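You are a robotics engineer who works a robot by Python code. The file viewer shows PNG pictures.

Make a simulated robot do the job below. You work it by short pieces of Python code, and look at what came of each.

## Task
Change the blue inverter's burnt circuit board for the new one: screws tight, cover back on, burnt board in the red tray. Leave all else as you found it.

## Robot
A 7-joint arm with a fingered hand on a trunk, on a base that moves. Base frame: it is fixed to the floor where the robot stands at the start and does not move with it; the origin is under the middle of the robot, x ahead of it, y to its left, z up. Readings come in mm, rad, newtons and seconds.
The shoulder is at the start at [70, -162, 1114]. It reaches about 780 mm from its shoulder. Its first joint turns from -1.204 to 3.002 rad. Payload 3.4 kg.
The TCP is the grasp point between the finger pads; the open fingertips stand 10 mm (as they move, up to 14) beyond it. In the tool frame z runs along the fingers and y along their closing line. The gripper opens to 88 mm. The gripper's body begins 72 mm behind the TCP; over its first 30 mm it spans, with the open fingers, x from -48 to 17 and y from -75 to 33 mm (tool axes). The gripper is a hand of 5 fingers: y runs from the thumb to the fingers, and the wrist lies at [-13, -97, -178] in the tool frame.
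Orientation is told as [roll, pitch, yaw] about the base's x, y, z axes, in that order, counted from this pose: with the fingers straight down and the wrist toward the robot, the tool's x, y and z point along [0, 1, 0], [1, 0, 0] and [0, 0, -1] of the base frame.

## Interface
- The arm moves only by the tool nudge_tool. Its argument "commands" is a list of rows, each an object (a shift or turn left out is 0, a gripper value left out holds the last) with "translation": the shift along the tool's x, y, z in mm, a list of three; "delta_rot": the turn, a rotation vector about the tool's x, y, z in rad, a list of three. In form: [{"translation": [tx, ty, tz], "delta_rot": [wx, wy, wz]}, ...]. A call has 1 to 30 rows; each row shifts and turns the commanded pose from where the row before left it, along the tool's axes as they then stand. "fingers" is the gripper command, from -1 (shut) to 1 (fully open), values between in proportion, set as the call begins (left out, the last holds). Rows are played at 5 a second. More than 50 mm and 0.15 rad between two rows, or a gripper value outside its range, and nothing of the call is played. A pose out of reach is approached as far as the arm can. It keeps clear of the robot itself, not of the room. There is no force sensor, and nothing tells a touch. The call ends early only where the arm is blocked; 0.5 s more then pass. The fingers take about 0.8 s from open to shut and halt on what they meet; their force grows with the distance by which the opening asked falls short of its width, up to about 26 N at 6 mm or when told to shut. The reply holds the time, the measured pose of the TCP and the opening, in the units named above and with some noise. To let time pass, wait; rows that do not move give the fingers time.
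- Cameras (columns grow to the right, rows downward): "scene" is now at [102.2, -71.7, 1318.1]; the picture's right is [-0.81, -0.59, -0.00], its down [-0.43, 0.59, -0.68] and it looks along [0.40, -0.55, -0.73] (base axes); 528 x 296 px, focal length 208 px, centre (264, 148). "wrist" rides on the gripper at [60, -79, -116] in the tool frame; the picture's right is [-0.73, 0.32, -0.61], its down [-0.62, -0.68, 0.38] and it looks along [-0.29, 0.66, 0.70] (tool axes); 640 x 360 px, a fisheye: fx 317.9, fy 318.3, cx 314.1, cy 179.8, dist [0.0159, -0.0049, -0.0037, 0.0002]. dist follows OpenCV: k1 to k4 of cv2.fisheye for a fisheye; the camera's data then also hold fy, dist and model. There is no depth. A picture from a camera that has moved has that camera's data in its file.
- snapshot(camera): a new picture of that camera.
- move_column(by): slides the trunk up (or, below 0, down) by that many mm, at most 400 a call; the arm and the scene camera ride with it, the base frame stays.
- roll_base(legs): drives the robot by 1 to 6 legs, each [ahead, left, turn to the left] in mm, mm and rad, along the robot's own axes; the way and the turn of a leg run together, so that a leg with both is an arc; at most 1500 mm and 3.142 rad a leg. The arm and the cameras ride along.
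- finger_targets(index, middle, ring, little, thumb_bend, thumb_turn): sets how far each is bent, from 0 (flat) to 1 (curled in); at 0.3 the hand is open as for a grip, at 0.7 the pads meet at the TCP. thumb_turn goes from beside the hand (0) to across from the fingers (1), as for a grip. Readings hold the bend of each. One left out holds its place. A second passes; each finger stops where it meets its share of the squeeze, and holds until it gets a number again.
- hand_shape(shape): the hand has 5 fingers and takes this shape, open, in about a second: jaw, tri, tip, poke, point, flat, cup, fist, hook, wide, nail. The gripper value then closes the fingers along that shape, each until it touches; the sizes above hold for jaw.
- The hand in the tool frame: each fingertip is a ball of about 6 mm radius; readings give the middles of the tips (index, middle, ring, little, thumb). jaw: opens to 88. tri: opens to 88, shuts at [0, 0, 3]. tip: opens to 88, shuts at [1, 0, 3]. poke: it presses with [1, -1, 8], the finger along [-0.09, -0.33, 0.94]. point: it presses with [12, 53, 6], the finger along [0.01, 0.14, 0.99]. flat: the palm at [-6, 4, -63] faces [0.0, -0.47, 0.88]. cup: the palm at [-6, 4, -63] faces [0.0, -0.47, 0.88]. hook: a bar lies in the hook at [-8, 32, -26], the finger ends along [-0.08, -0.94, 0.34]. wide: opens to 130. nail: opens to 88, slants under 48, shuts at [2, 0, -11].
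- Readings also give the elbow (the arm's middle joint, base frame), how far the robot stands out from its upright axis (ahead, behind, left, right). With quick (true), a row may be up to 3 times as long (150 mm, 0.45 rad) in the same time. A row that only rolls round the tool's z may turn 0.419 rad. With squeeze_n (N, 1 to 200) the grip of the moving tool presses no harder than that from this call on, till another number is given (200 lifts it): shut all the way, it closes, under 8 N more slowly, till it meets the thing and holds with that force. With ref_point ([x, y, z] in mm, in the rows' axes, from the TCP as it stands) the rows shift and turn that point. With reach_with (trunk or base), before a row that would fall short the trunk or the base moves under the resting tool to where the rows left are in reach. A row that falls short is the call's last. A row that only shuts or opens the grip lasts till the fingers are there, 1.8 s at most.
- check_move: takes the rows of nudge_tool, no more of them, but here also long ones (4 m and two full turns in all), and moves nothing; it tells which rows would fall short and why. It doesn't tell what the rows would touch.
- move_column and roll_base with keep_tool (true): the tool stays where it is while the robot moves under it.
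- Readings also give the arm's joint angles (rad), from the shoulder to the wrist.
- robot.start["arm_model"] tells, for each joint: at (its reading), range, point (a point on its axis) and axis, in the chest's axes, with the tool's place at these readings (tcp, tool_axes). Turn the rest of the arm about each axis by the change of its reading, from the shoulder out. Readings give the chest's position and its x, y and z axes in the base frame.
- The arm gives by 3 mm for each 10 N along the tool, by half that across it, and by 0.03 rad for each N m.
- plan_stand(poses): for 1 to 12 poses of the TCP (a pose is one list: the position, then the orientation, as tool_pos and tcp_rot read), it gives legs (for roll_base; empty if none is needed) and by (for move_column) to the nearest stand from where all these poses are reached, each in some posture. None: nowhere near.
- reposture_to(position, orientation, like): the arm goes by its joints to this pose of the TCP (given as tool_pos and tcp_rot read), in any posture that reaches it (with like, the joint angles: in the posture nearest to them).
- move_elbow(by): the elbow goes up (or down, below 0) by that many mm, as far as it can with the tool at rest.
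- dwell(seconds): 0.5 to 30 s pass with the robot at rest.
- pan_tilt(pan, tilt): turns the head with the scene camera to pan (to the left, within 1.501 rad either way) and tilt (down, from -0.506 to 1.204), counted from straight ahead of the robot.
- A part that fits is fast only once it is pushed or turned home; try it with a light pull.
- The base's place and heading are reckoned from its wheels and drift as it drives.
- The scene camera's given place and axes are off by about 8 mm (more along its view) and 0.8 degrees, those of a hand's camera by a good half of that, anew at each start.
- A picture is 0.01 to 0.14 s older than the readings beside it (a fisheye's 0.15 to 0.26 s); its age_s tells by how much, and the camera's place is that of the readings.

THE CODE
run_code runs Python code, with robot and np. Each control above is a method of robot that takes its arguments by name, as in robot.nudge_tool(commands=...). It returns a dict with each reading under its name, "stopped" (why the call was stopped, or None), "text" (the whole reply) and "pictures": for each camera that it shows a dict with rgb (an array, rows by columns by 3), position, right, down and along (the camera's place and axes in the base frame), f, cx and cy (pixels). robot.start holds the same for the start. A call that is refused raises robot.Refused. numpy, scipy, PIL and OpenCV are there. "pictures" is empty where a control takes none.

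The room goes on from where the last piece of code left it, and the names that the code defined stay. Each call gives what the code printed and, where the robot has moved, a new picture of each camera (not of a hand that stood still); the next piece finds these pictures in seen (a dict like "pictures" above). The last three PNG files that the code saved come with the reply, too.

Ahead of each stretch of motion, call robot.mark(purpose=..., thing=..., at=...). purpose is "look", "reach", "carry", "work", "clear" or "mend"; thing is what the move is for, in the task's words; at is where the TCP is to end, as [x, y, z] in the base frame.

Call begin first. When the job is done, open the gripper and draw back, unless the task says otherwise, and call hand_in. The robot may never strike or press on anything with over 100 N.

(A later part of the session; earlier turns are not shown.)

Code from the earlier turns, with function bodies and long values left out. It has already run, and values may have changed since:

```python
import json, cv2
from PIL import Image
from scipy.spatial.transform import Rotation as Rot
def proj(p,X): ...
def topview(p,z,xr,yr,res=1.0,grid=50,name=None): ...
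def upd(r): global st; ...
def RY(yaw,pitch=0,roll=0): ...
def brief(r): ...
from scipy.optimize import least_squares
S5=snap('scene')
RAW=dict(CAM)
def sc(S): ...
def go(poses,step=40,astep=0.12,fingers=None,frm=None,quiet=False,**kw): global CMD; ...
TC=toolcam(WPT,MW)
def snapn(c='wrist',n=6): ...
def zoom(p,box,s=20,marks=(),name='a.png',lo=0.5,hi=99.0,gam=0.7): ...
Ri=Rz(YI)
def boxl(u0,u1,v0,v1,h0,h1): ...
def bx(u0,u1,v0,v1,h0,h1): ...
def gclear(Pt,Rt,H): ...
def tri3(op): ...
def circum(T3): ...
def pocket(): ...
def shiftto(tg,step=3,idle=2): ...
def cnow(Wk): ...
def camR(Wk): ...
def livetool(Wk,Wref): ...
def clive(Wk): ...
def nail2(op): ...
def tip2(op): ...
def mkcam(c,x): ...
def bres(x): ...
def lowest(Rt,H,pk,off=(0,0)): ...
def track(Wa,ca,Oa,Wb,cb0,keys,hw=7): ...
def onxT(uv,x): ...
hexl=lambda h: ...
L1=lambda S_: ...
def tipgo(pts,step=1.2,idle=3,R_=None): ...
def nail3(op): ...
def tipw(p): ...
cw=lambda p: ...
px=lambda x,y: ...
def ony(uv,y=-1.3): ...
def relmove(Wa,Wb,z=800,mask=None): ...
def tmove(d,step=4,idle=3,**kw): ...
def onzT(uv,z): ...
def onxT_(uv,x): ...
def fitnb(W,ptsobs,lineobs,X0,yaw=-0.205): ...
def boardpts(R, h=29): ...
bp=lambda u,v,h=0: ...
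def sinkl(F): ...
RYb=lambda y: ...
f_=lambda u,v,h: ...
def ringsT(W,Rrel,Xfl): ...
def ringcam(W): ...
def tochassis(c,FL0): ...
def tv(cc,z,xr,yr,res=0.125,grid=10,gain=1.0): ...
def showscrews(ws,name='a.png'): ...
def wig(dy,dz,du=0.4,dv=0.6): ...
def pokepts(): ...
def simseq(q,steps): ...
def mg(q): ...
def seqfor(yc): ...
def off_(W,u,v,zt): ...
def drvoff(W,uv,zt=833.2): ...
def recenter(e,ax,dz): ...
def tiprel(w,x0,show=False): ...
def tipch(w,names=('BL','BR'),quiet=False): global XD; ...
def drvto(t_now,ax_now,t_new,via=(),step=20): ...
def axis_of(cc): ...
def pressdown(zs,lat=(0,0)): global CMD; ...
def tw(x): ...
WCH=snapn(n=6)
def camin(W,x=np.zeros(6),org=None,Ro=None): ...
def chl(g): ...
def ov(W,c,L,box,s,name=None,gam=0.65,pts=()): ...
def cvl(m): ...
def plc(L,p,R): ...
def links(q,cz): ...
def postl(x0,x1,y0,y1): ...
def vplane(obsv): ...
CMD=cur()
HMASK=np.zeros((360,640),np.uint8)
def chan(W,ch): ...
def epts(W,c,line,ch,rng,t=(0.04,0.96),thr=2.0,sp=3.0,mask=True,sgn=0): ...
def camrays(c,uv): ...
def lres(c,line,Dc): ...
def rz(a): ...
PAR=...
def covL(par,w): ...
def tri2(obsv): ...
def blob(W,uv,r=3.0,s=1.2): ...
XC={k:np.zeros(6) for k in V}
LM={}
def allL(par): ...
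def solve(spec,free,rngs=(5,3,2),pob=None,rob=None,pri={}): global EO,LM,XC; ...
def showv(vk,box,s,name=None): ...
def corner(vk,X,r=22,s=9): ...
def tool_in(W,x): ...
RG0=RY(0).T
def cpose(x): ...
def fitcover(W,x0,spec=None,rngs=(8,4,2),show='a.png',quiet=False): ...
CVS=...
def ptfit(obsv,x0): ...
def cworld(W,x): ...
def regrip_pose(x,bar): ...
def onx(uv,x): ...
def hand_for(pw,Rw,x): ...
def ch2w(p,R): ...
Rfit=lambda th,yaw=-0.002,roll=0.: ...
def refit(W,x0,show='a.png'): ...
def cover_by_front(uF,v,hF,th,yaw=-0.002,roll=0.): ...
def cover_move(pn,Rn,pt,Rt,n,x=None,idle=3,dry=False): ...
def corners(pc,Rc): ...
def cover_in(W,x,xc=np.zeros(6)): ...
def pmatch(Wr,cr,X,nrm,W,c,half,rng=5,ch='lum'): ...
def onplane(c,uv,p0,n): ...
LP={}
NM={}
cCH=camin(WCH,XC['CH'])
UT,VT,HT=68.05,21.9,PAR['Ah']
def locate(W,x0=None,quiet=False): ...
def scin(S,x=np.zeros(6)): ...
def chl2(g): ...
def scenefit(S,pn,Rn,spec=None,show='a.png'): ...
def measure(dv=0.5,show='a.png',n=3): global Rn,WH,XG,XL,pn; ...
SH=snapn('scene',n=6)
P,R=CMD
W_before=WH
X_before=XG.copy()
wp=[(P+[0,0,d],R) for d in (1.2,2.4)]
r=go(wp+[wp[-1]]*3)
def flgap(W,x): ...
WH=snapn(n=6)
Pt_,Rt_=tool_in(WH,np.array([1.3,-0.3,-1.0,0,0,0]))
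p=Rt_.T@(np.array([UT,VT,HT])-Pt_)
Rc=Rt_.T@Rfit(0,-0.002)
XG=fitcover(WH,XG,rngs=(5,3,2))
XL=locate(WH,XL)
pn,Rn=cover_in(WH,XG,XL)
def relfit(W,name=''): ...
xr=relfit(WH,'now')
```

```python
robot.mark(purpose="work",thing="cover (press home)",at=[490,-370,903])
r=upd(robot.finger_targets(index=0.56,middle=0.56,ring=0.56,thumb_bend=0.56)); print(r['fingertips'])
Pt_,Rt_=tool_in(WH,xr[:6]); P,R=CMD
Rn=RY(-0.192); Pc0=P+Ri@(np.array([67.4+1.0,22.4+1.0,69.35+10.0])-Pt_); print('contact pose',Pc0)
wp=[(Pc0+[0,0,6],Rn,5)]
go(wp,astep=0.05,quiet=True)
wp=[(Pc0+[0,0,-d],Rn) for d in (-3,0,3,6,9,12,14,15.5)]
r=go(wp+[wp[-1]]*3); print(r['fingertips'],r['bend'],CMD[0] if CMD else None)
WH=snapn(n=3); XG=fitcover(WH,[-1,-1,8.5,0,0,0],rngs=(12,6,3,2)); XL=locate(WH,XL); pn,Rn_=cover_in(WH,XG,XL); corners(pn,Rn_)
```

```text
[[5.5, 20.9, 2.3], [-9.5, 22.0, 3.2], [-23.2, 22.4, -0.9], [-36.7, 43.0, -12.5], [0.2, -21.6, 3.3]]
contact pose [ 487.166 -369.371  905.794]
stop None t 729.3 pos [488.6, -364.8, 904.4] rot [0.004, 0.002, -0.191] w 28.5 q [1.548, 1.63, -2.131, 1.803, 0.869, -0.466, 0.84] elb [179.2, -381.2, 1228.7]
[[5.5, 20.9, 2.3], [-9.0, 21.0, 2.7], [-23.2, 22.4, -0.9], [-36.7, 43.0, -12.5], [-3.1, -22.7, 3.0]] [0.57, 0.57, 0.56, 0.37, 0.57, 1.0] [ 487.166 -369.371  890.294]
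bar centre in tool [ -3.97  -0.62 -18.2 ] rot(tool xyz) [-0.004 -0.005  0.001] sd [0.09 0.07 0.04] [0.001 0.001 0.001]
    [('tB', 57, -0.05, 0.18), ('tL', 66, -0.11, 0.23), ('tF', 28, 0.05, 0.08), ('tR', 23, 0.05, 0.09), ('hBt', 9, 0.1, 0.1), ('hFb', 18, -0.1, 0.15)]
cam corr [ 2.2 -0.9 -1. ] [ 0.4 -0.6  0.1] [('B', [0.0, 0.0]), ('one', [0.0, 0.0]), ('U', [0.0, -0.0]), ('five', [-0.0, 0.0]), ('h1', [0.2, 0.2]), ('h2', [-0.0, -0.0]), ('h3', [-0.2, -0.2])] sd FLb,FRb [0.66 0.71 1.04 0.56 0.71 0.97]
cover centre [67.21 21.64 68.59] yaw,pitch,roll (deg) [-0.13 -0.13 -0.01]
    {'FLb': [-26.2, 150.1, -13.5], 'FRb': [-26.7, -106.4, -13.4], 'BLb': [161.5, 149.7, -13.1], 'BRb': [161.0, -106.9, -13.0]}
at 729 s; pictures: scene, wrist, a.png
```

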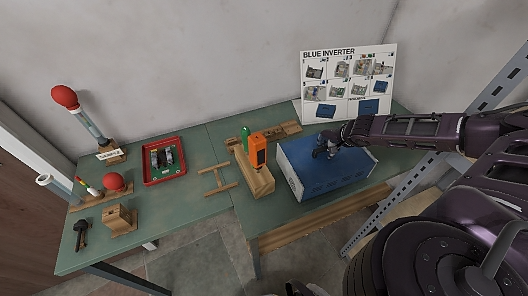

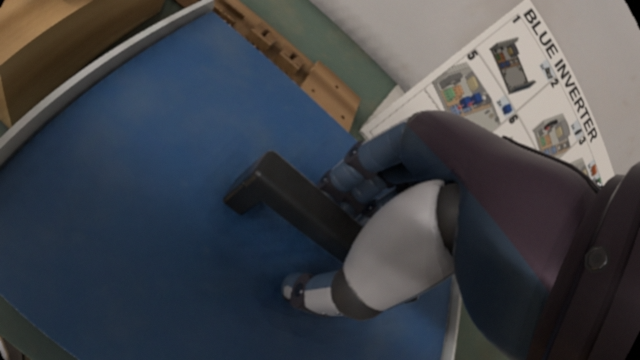

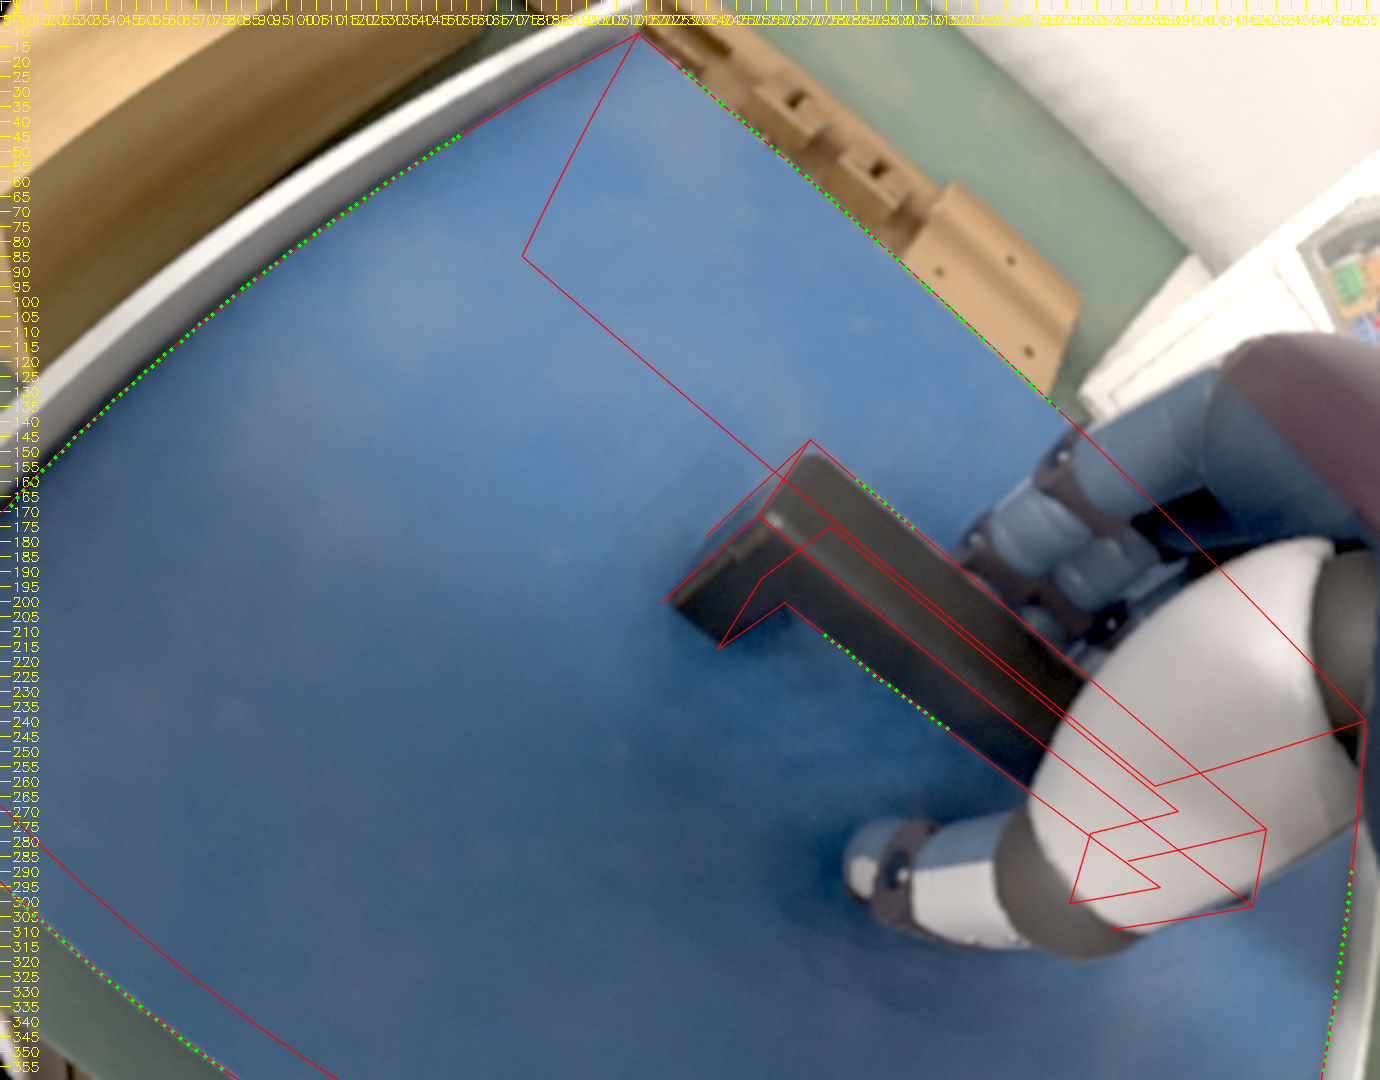

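```python
robot.mark(purpose="work",thing="cover (light pull)",at=[488,-370,915])
P,R=CMD
wp=[(Pc0+[0,0,d],R) for d in (-10,-4,1,4.5)]
r=go(wp+[wp[-1]]*1)
r=upd(robot.finger_targets(index=0.675,middle=0.675,ring=0.66,thumb_bend=0.675)); print(r['fingertips'],r['bend'])
WA=snapn(n=3); XG=fitcover(WA,[-1,-1,14.5,0,0,0],rngs=(10,6,3,2),show=None); XL=locate(WA,XL,quiet=True); xa=relfit(WA,'before pull')
wp=[(Pc0+[0,0,d],R) for d in (6,7.5,9)]
r=go(wp+[wp[-1]]*3); print(r['fingertips'],r['bend'],CMD[0])
WH=snapn(n=3); XG=fitcover(WH,XG,rngs=(10,6,3,2)); XL=locate(WH,XL); pn,Rn=cover_in(WH,XG,XL); corners(pn,Rn)
```

```text
stop None t 731.2 pos [488.4, -369.1, 911.9] rot [0.003, 0.003, -0.2] w 27.3 q [1.55, 1.663, -2.1, 1.833, 0.892, -0.497, 0.806] elb [167.9, -379.4, 1226.8]
[[4.5, 8.3, 2.6], [-9.4, 8.9, 2.9], [-22.9, 10.3, 0.1], [-36.7, 43.0, -12.5], [-0.5, -8.5, 1.8]] [0.68, 0.66, 0.67, 0.37, 0.66, 1.0]
bar centre in tool [  0.24  -1.11 -13.07] rot(tool xyz) [-0.005 -0.004 -0.003] sd [0.1  0.07 0.05] [0.001 0.001 0.001]
    [('tB', 58, -0.01, 0.14), ('tL', 62, -0.05, 0.24), ('tF', 30, 0.03, 0.09), ('tR', 20, 0.03, 0.1), ('hBt', 14, 0.07, 0.08), ('hFb', 18, -0.05, 0.13)]
before pull cover u,v,h [67.21 22.17 69.41] +- [0.27 0.17 0.11] yaw,pitch,roll deg [-0.2   0.01 -0.06] +- [0.08 0.05 0.07]
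stop None t 734.2 pos [489.1, -369.6, 912.9] rot [0.004, 0.006, -0.195] w 6.8 q [1.55, 1.667, -2.091, 1.836, 0.902, -0.506, 0.794] elb [166.1, -379.6, 1227.5]
[[4.4, 10.7, 3.3], [-11.2, 9.0, 5.6], [-23.8, 11.9, 0.2], [-36.7, 43.0, -12.5], [-0.7, -10.9, 3.3]] [0.66, 0.66, 0.65, 0.37, 0.66, 1.0] [ 487.166 -369.371  914.794]
bar centre in tool [-0.03 -1.15 -9.78] rot(tool xyz) [-0.007 -0.005 -0.004] sd [0.1  0.07 0.05] [0.001 0.001 0.001]
    [('tB', 58, -0.02, 0.17), ('tL', 62, -0.08, 0.26), ('tF', 32, 0.04, 0.11), ('tR', 20, 0.04, 0.1), ('hBt', 14, 0.12, 0.09), ('hFb', 18, -0.1, 0.09)]
cam corr [ 1.3  0.2 -0.5] [-0.2 -0.4 -0.6] [('B', [0.0, -0.0]), ('one', [0.0, -0.0]), ('U', [0.0, -0.1]), ('five', [-0.1, 0.1]), ('h1', [-0.2, -0.1]), ('h2', [0.1, 0.1]), ('h3', [0.0, -0.1])] sd FLb,FRb [0.64 0.68 1.03 0.55 0.68 0.96]
cover centre [67.12 21.97 69.27] yaw,pitch,roll (deg) [-0.1  -0.07 -0.05]
    {'FLb': [-26.4, 150.3, -12.8], 'FRb': [-26.9, -106.2, -12.6], 'BLb': [161.3, 150.0, -12.6], 'BRb': [160.9, -106.5, -12.4]}
at 734 s; pictures: scene, wrist, a.png
```

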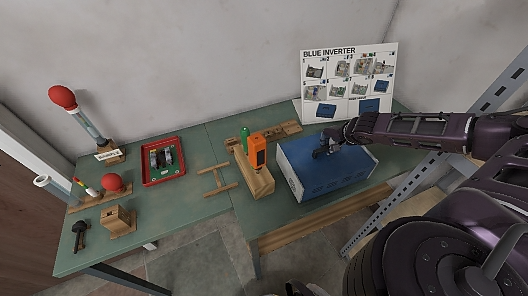

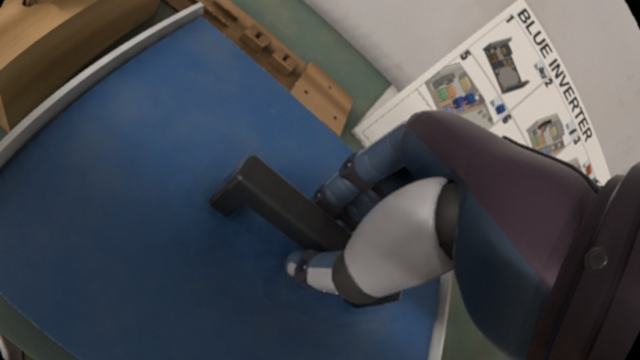

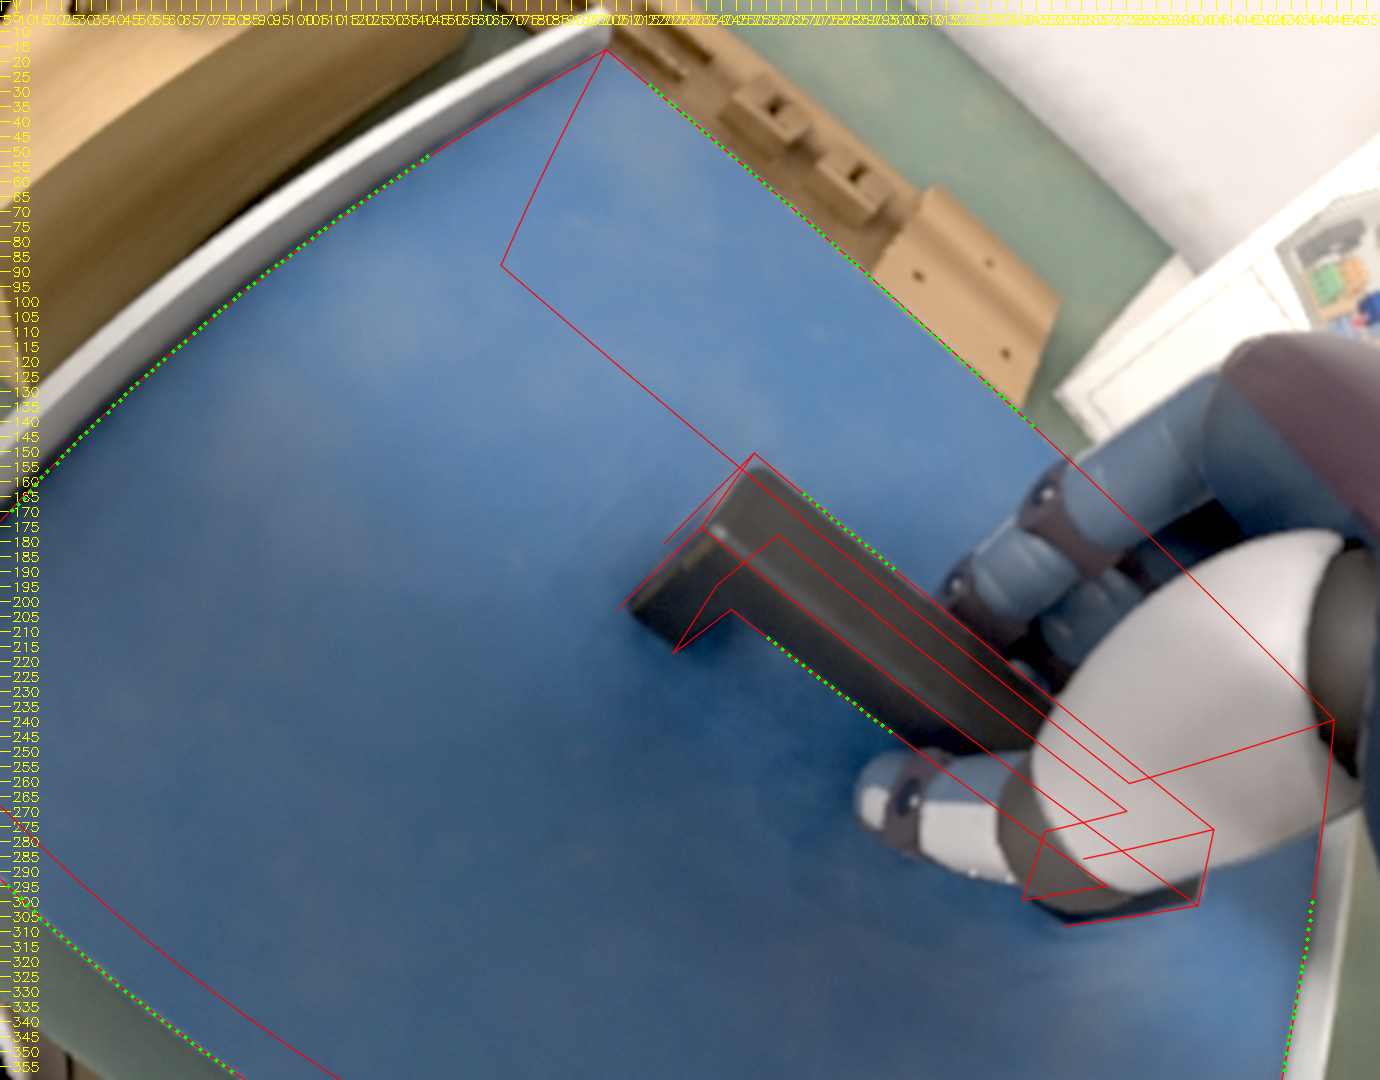

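```python
xb=relfit(WH,'during pull')
robot.mark(purpose="clear",thing="cover",at=[440,-345,1060])
r=upd(robot.hand_shape(shape='jaw')); brief(r); print(r['fingertips'])
P,R=CMD
wp=[(P+[0,0,45],R,15),(np.array([470,-362,1010.]),R,28),(np.array([440,-345,1060.]),R,25)]
r=go(wp+[wp[-1]]*3,fingers=1.0); print(r['shape'],r['width'])
WF=snapn(n=6); SF_=snapn('scene',n=8)
XL=np.array([1.3,-0.3,-0.8,0,0,0]); xf=relfit(WF,'final')
zoom(WF,(0,0,460,360),3,name='a.png',gam=0.7)
zoom(SF_,(40,30,420,270),4,name='b.png',gam=0.85)
```

```text
during pull cover u,v,h [67.14 22.   69.45] +- [0.27 0.16 0.11] yaw,pitch,roll deg [-0.11 -0.04 -0.05] +- [0.08 0.05 0.07]
stop None t 735.1 pos [488.5, -368.9, 915.4] rot [0.003, 0.004, -0.199] w 82.7 q [1.552, 1.67, -2.087, 1.84, 0.906, -0.51, 0.791] elb [165.5, -381.2, 1226.1]
[[5.1, 47.7, 3.2], [-9.0, 47.0, 4.3], [-23.1, 47.5, 1.8], [-36.0, 45.0, -15.3], [0.2, -50.0, 1.7]]
stop None t 737.5 pos [439.2, -343.3, 1061.3] rot [0.001, 0.004, -0.199] w 85.8 q [1.684, 1.953, -1.653, 2.182, 1.255, -1.037, 0.506] elb [83.7, -368.9, 1229.0]
jaw 85.8
final cover u,v,h [66.3  21.83 70.38] +- [0.25 0.15 0.26] yaw,pitch,roll deg [0.16 0.18 0.7 ] +- [0.1  0.1  0.19]
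at 738 s; pictures: scene, wrist, a.png, b.png
```

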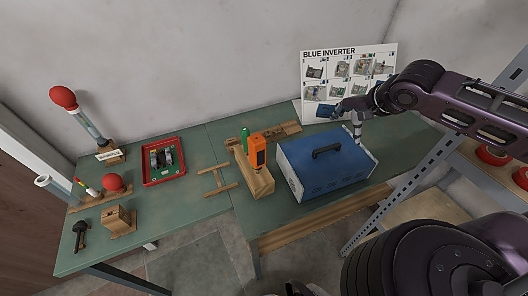

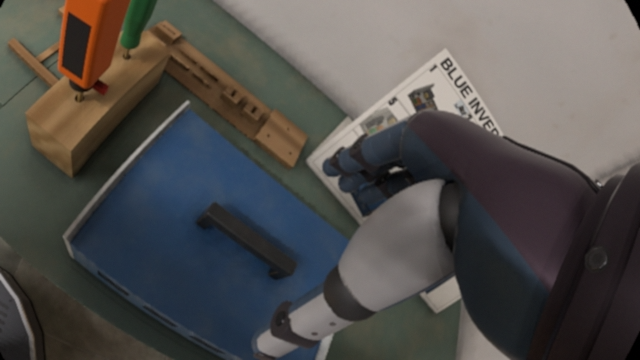

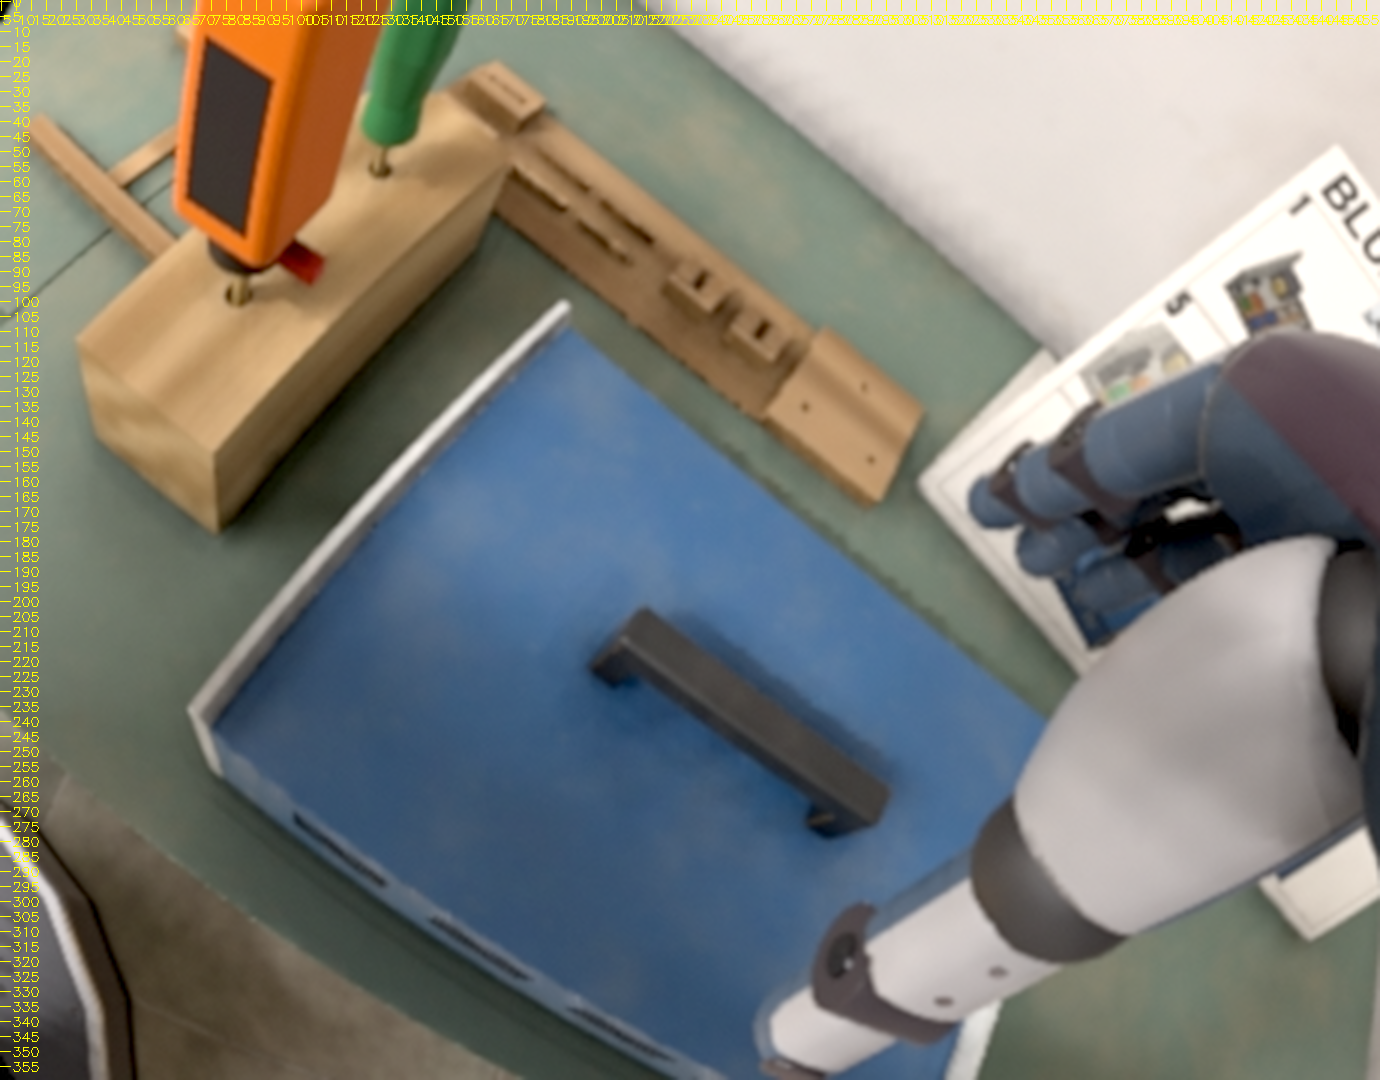

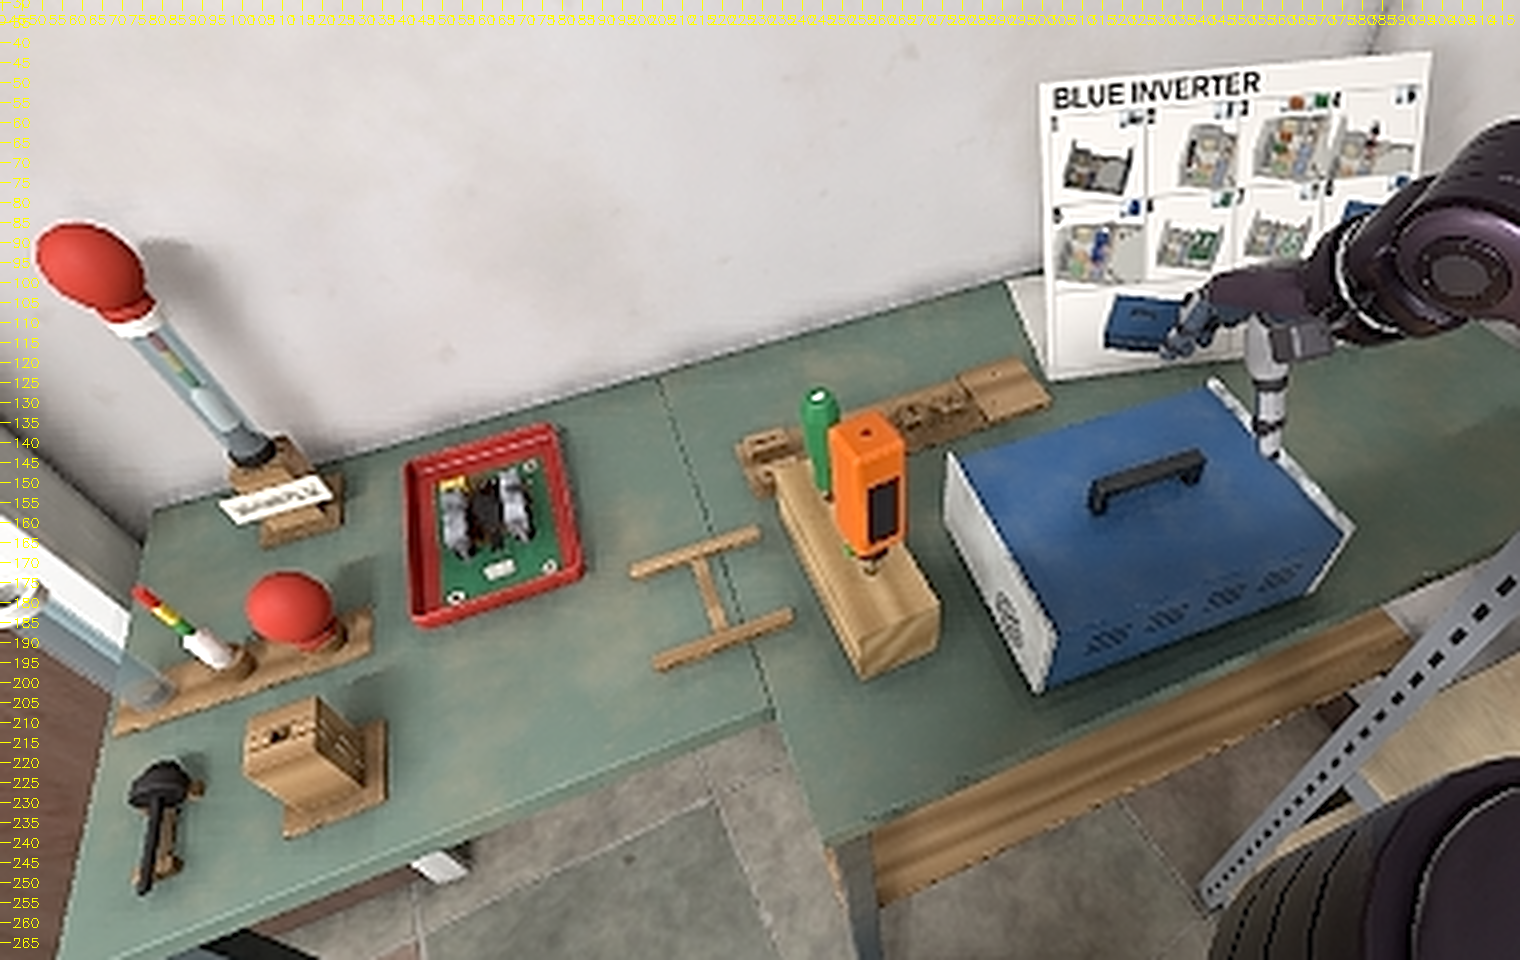

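```python
CV0=list(CVS); CVS[:]=[('bF',c_[1],c_[2]) if c_[0]=='tF' else c_ for c_ in CV0]
xf=relfit(WF,'final'); CVS[:]=CV0
a=topview(sc(S5),803,(330,1050),(-750,480),res=1.0,grid=0); b=topview(sc(SF_),803,(330,1050),(-750,480),res=1.0,grid=0)
Image.fromarray(np.vstack([a,b])).save('a.png')
L_=plc(cvl(PAR),np.array([68.2,22.1,69.4]),Rfit(0,-0.002)); ov(WF,camin(WF,xf[:6]),{k:L_[k] for k in ('tL','tB','tF','bF','vFL','hBt','hFb')},(40,80,380,360),4,'b.png')
```

```text
final cover u,v,h [66.46 21.88 70.13] +- [0.24 0.14 0.25] yaw,pitch,roll deg [0.04 0.18 0.5 ] +- [0.1  0.07 0.16]
at 738 s; pictures: a.png, b.png
```

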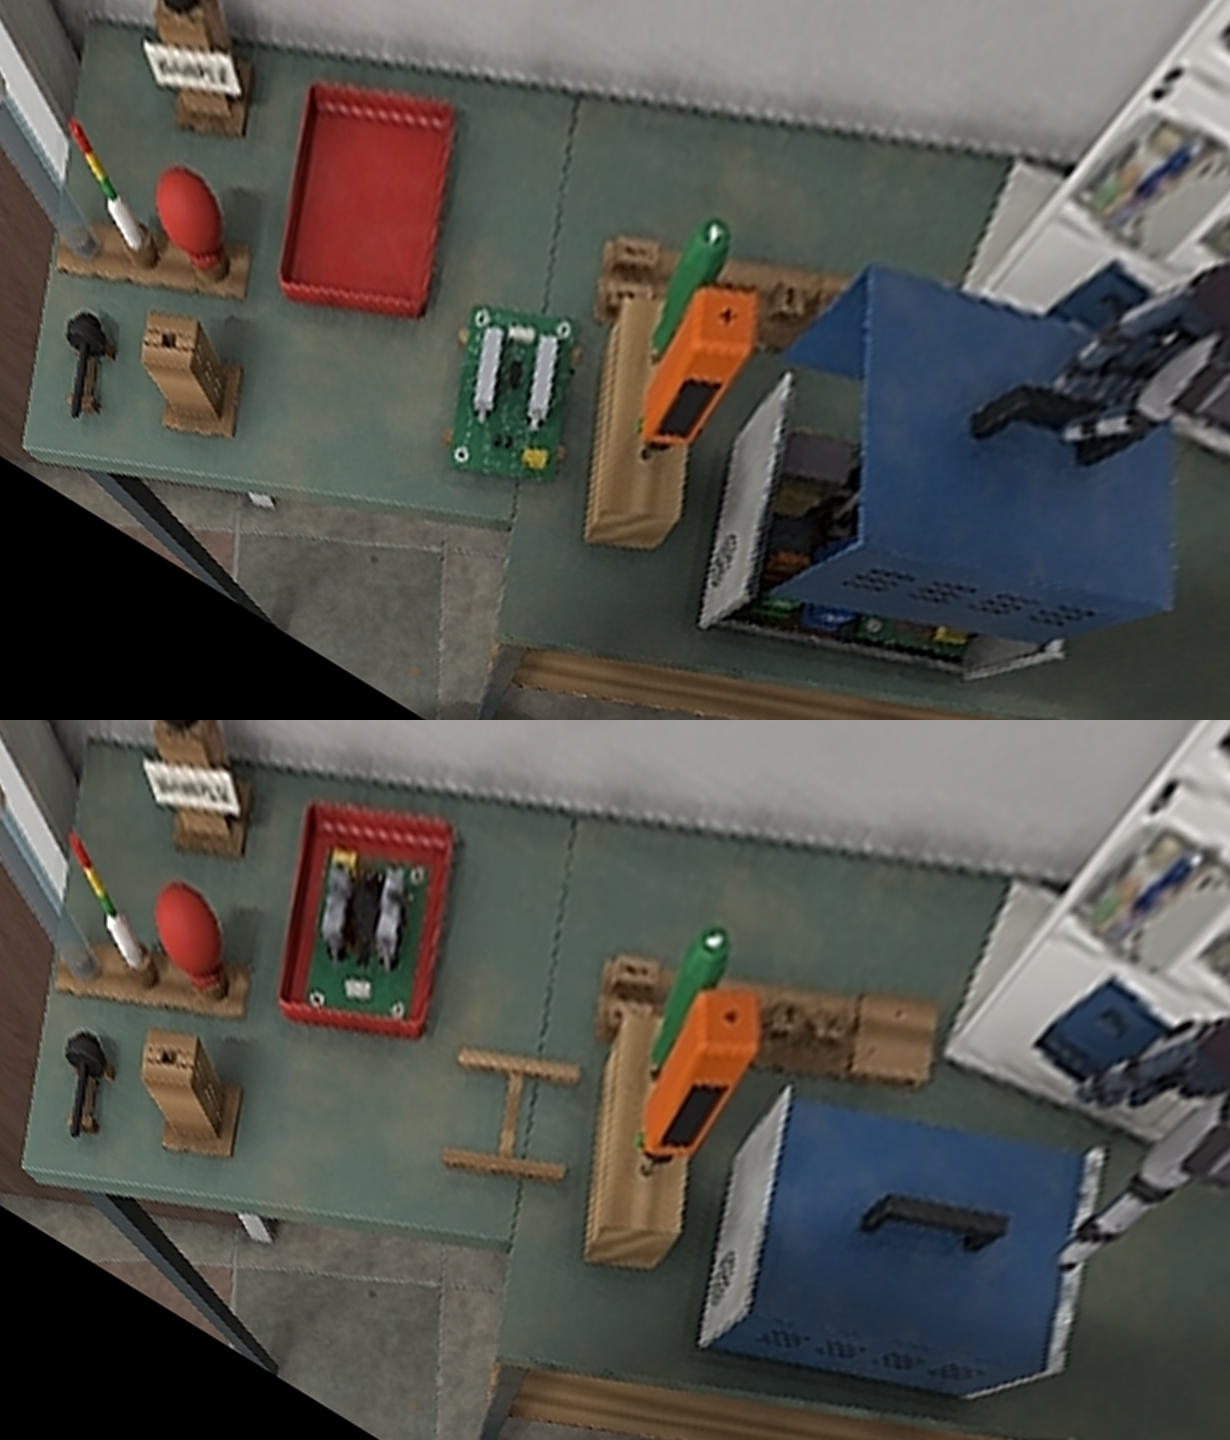

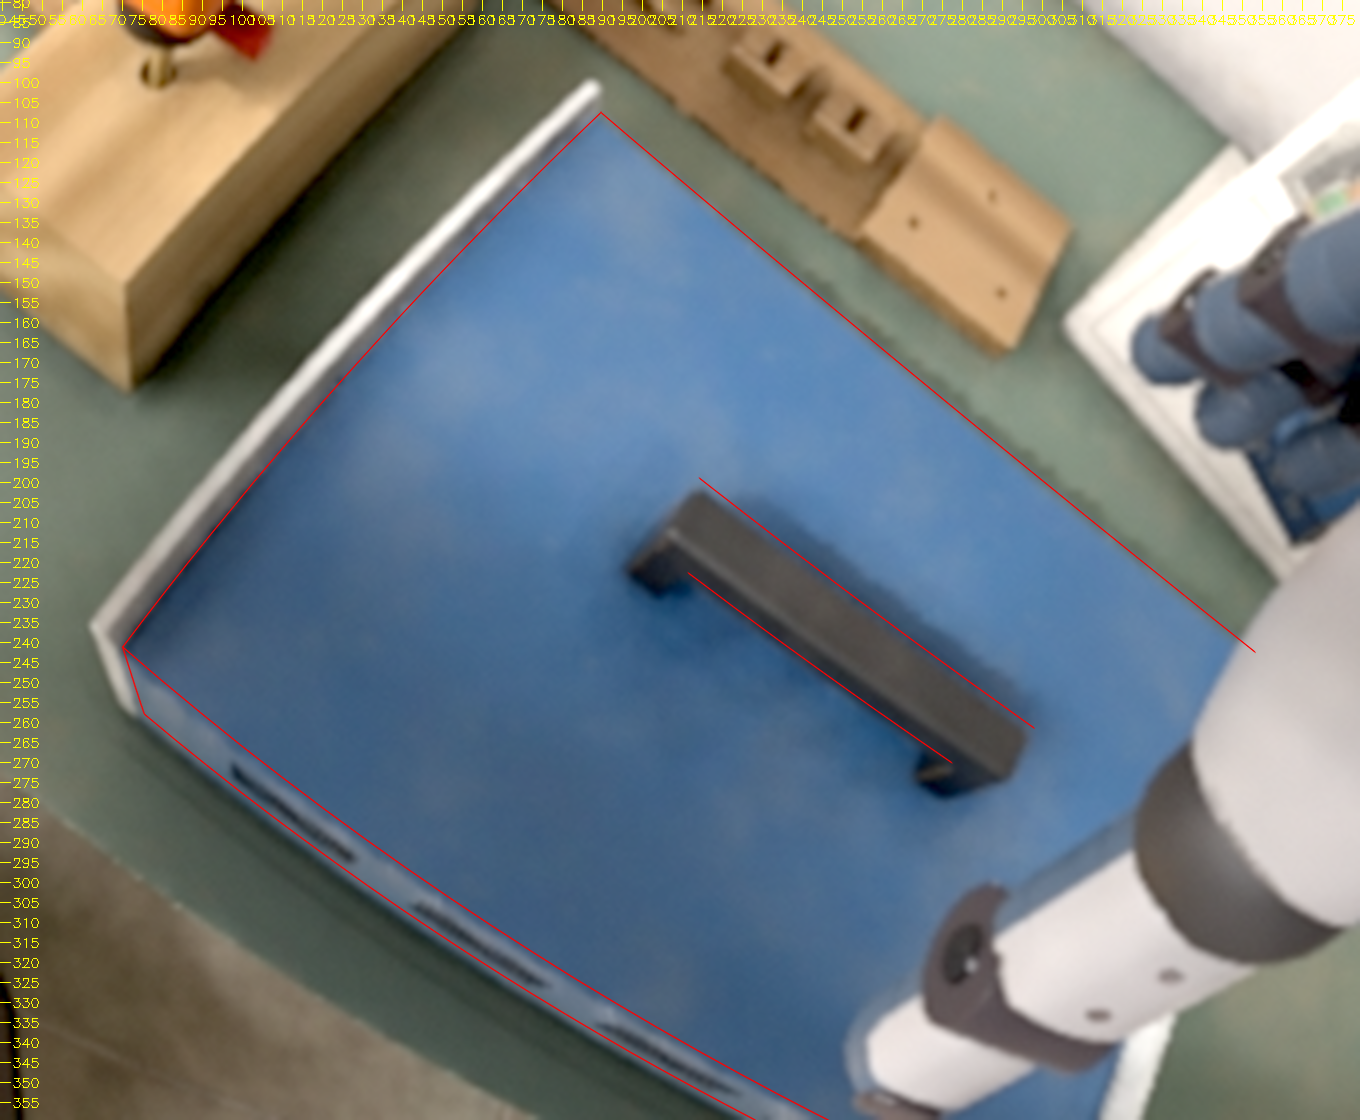

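```python
HM0=HMASK.copy(); cv2.fillPoly(HMASK,[np.array([(245,330),(275,295),(330,270),(345,335),(315,343),(300,360),(245,360)],np.int32)],1)
CVS[:]=[('bF',c_[1],c_[2]) if c_[0]=='tF' else c_ for c_ in CV0]
xf=relfit(WF,'final (thumb masked)')
XLs=XL.copy(); XL=XC['A4'].copy(); relfit(RAW['W4'],'start, like view'); XL=XLs
CVS[:]=CV0; HMASK[:]=HM0
a1=zoom(SH,(270,120,385,210),6,name=None,lo=0,hi=100); a2=zoom(SF_,(270,120,385,210),6,name=None,lo=0,hi=100)
Image.fromarray(np.hstack([a1,a2])).save('a.png')
a1=zoom(RAW['W4'],(50,180,100,240),12,name=None); a2=zoom(WF,(52,215,102,275),12,name=None)
a3=zoom(RAW['W4'],(160,70,210,130),12,name=None); a4=zoom(WF,(165,85,215,145),12,name=None)
Image.fromarray(np.vstack([np.hstack([a1,a2]),np.hstack([a3,a4])])).save('b.png')
```

```text
final (thumb masked) cover u,v,h [66.46 21.88 70.13] +- [0.24 0.14 0.25] yaw,pitch,roll deg [0.04 0.18 0.5 ] +- [0.1  0.07 0.16]
start, like view cover u,v,h [67.95 21.73 69.54] +- [0.3  0.18 0.29] yaw,pitch,roll deg [-0.    0.12  0.38] +- [0.08 0.08 0.16]
at 738 s; pictures: a.png, b.png
```

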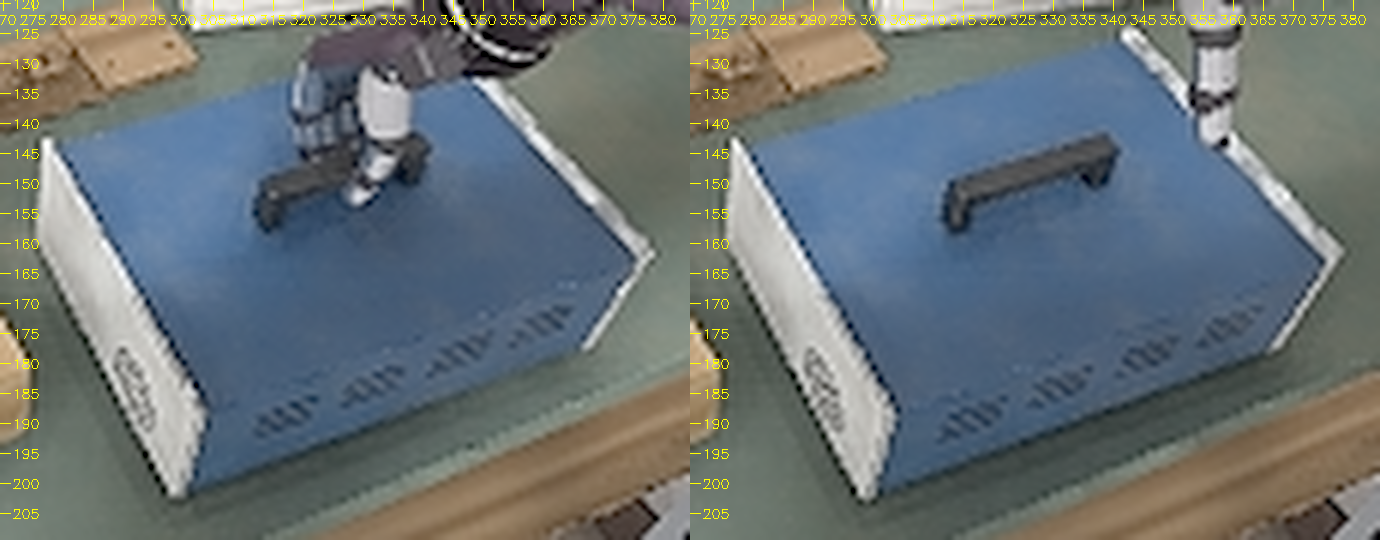

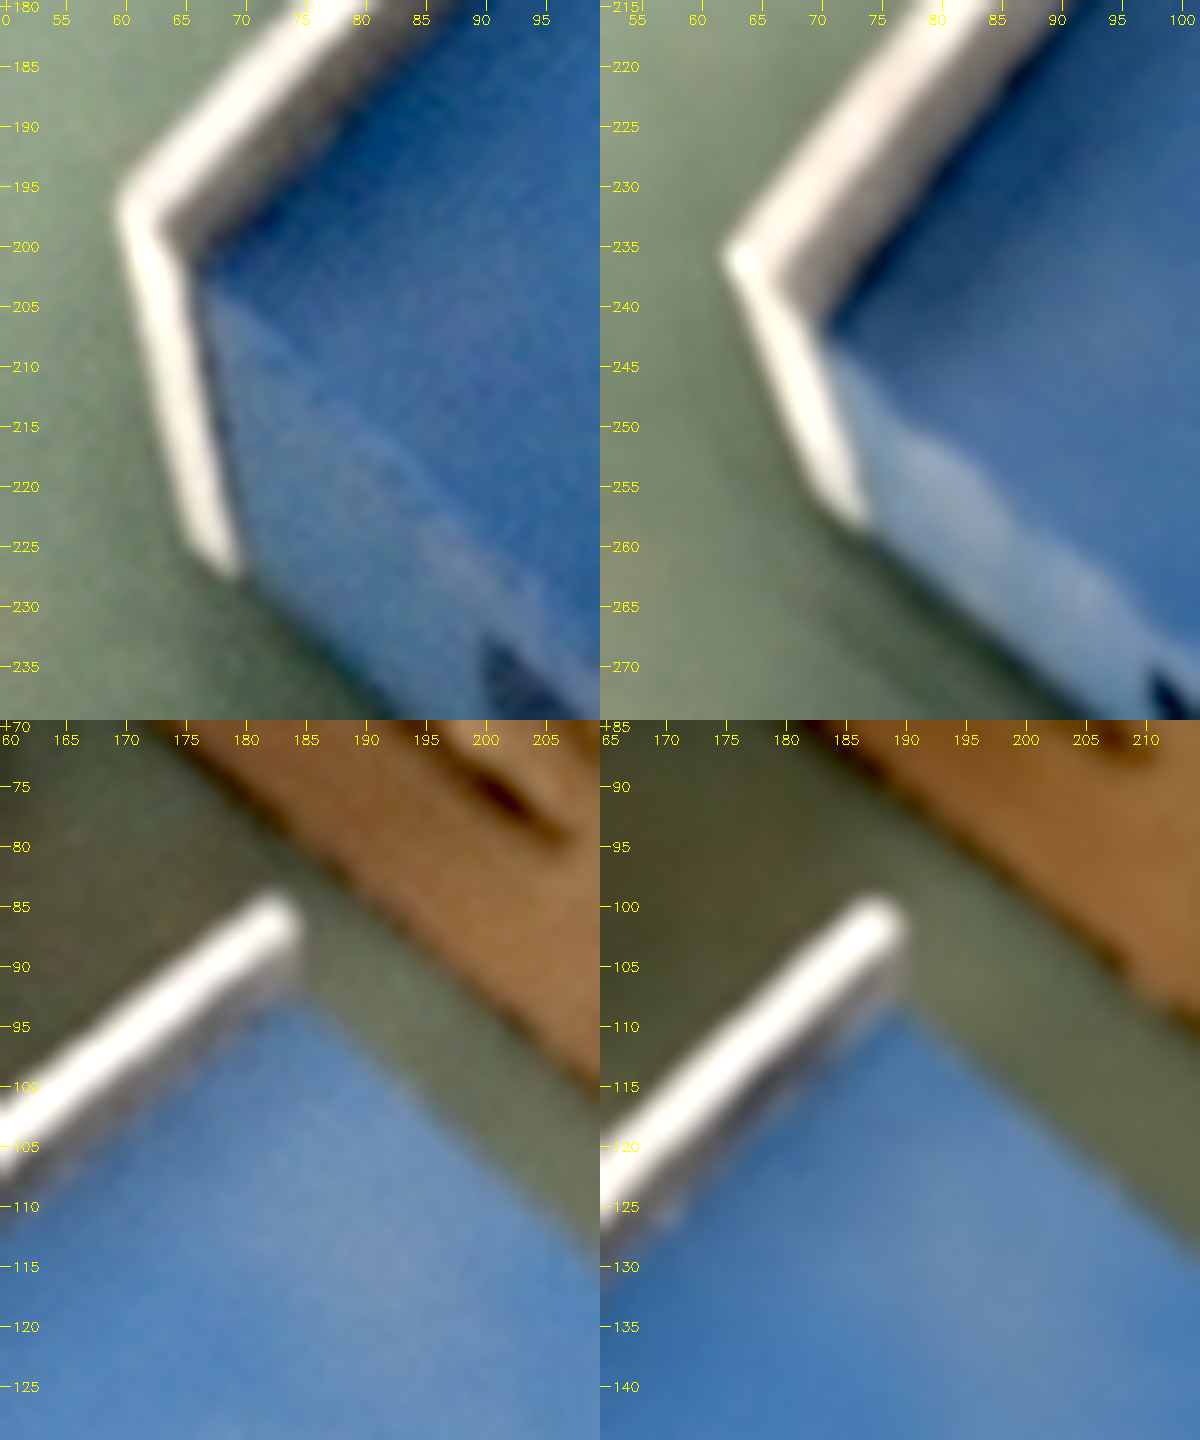

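Request:
hand_in()

```text
Handed in.
```

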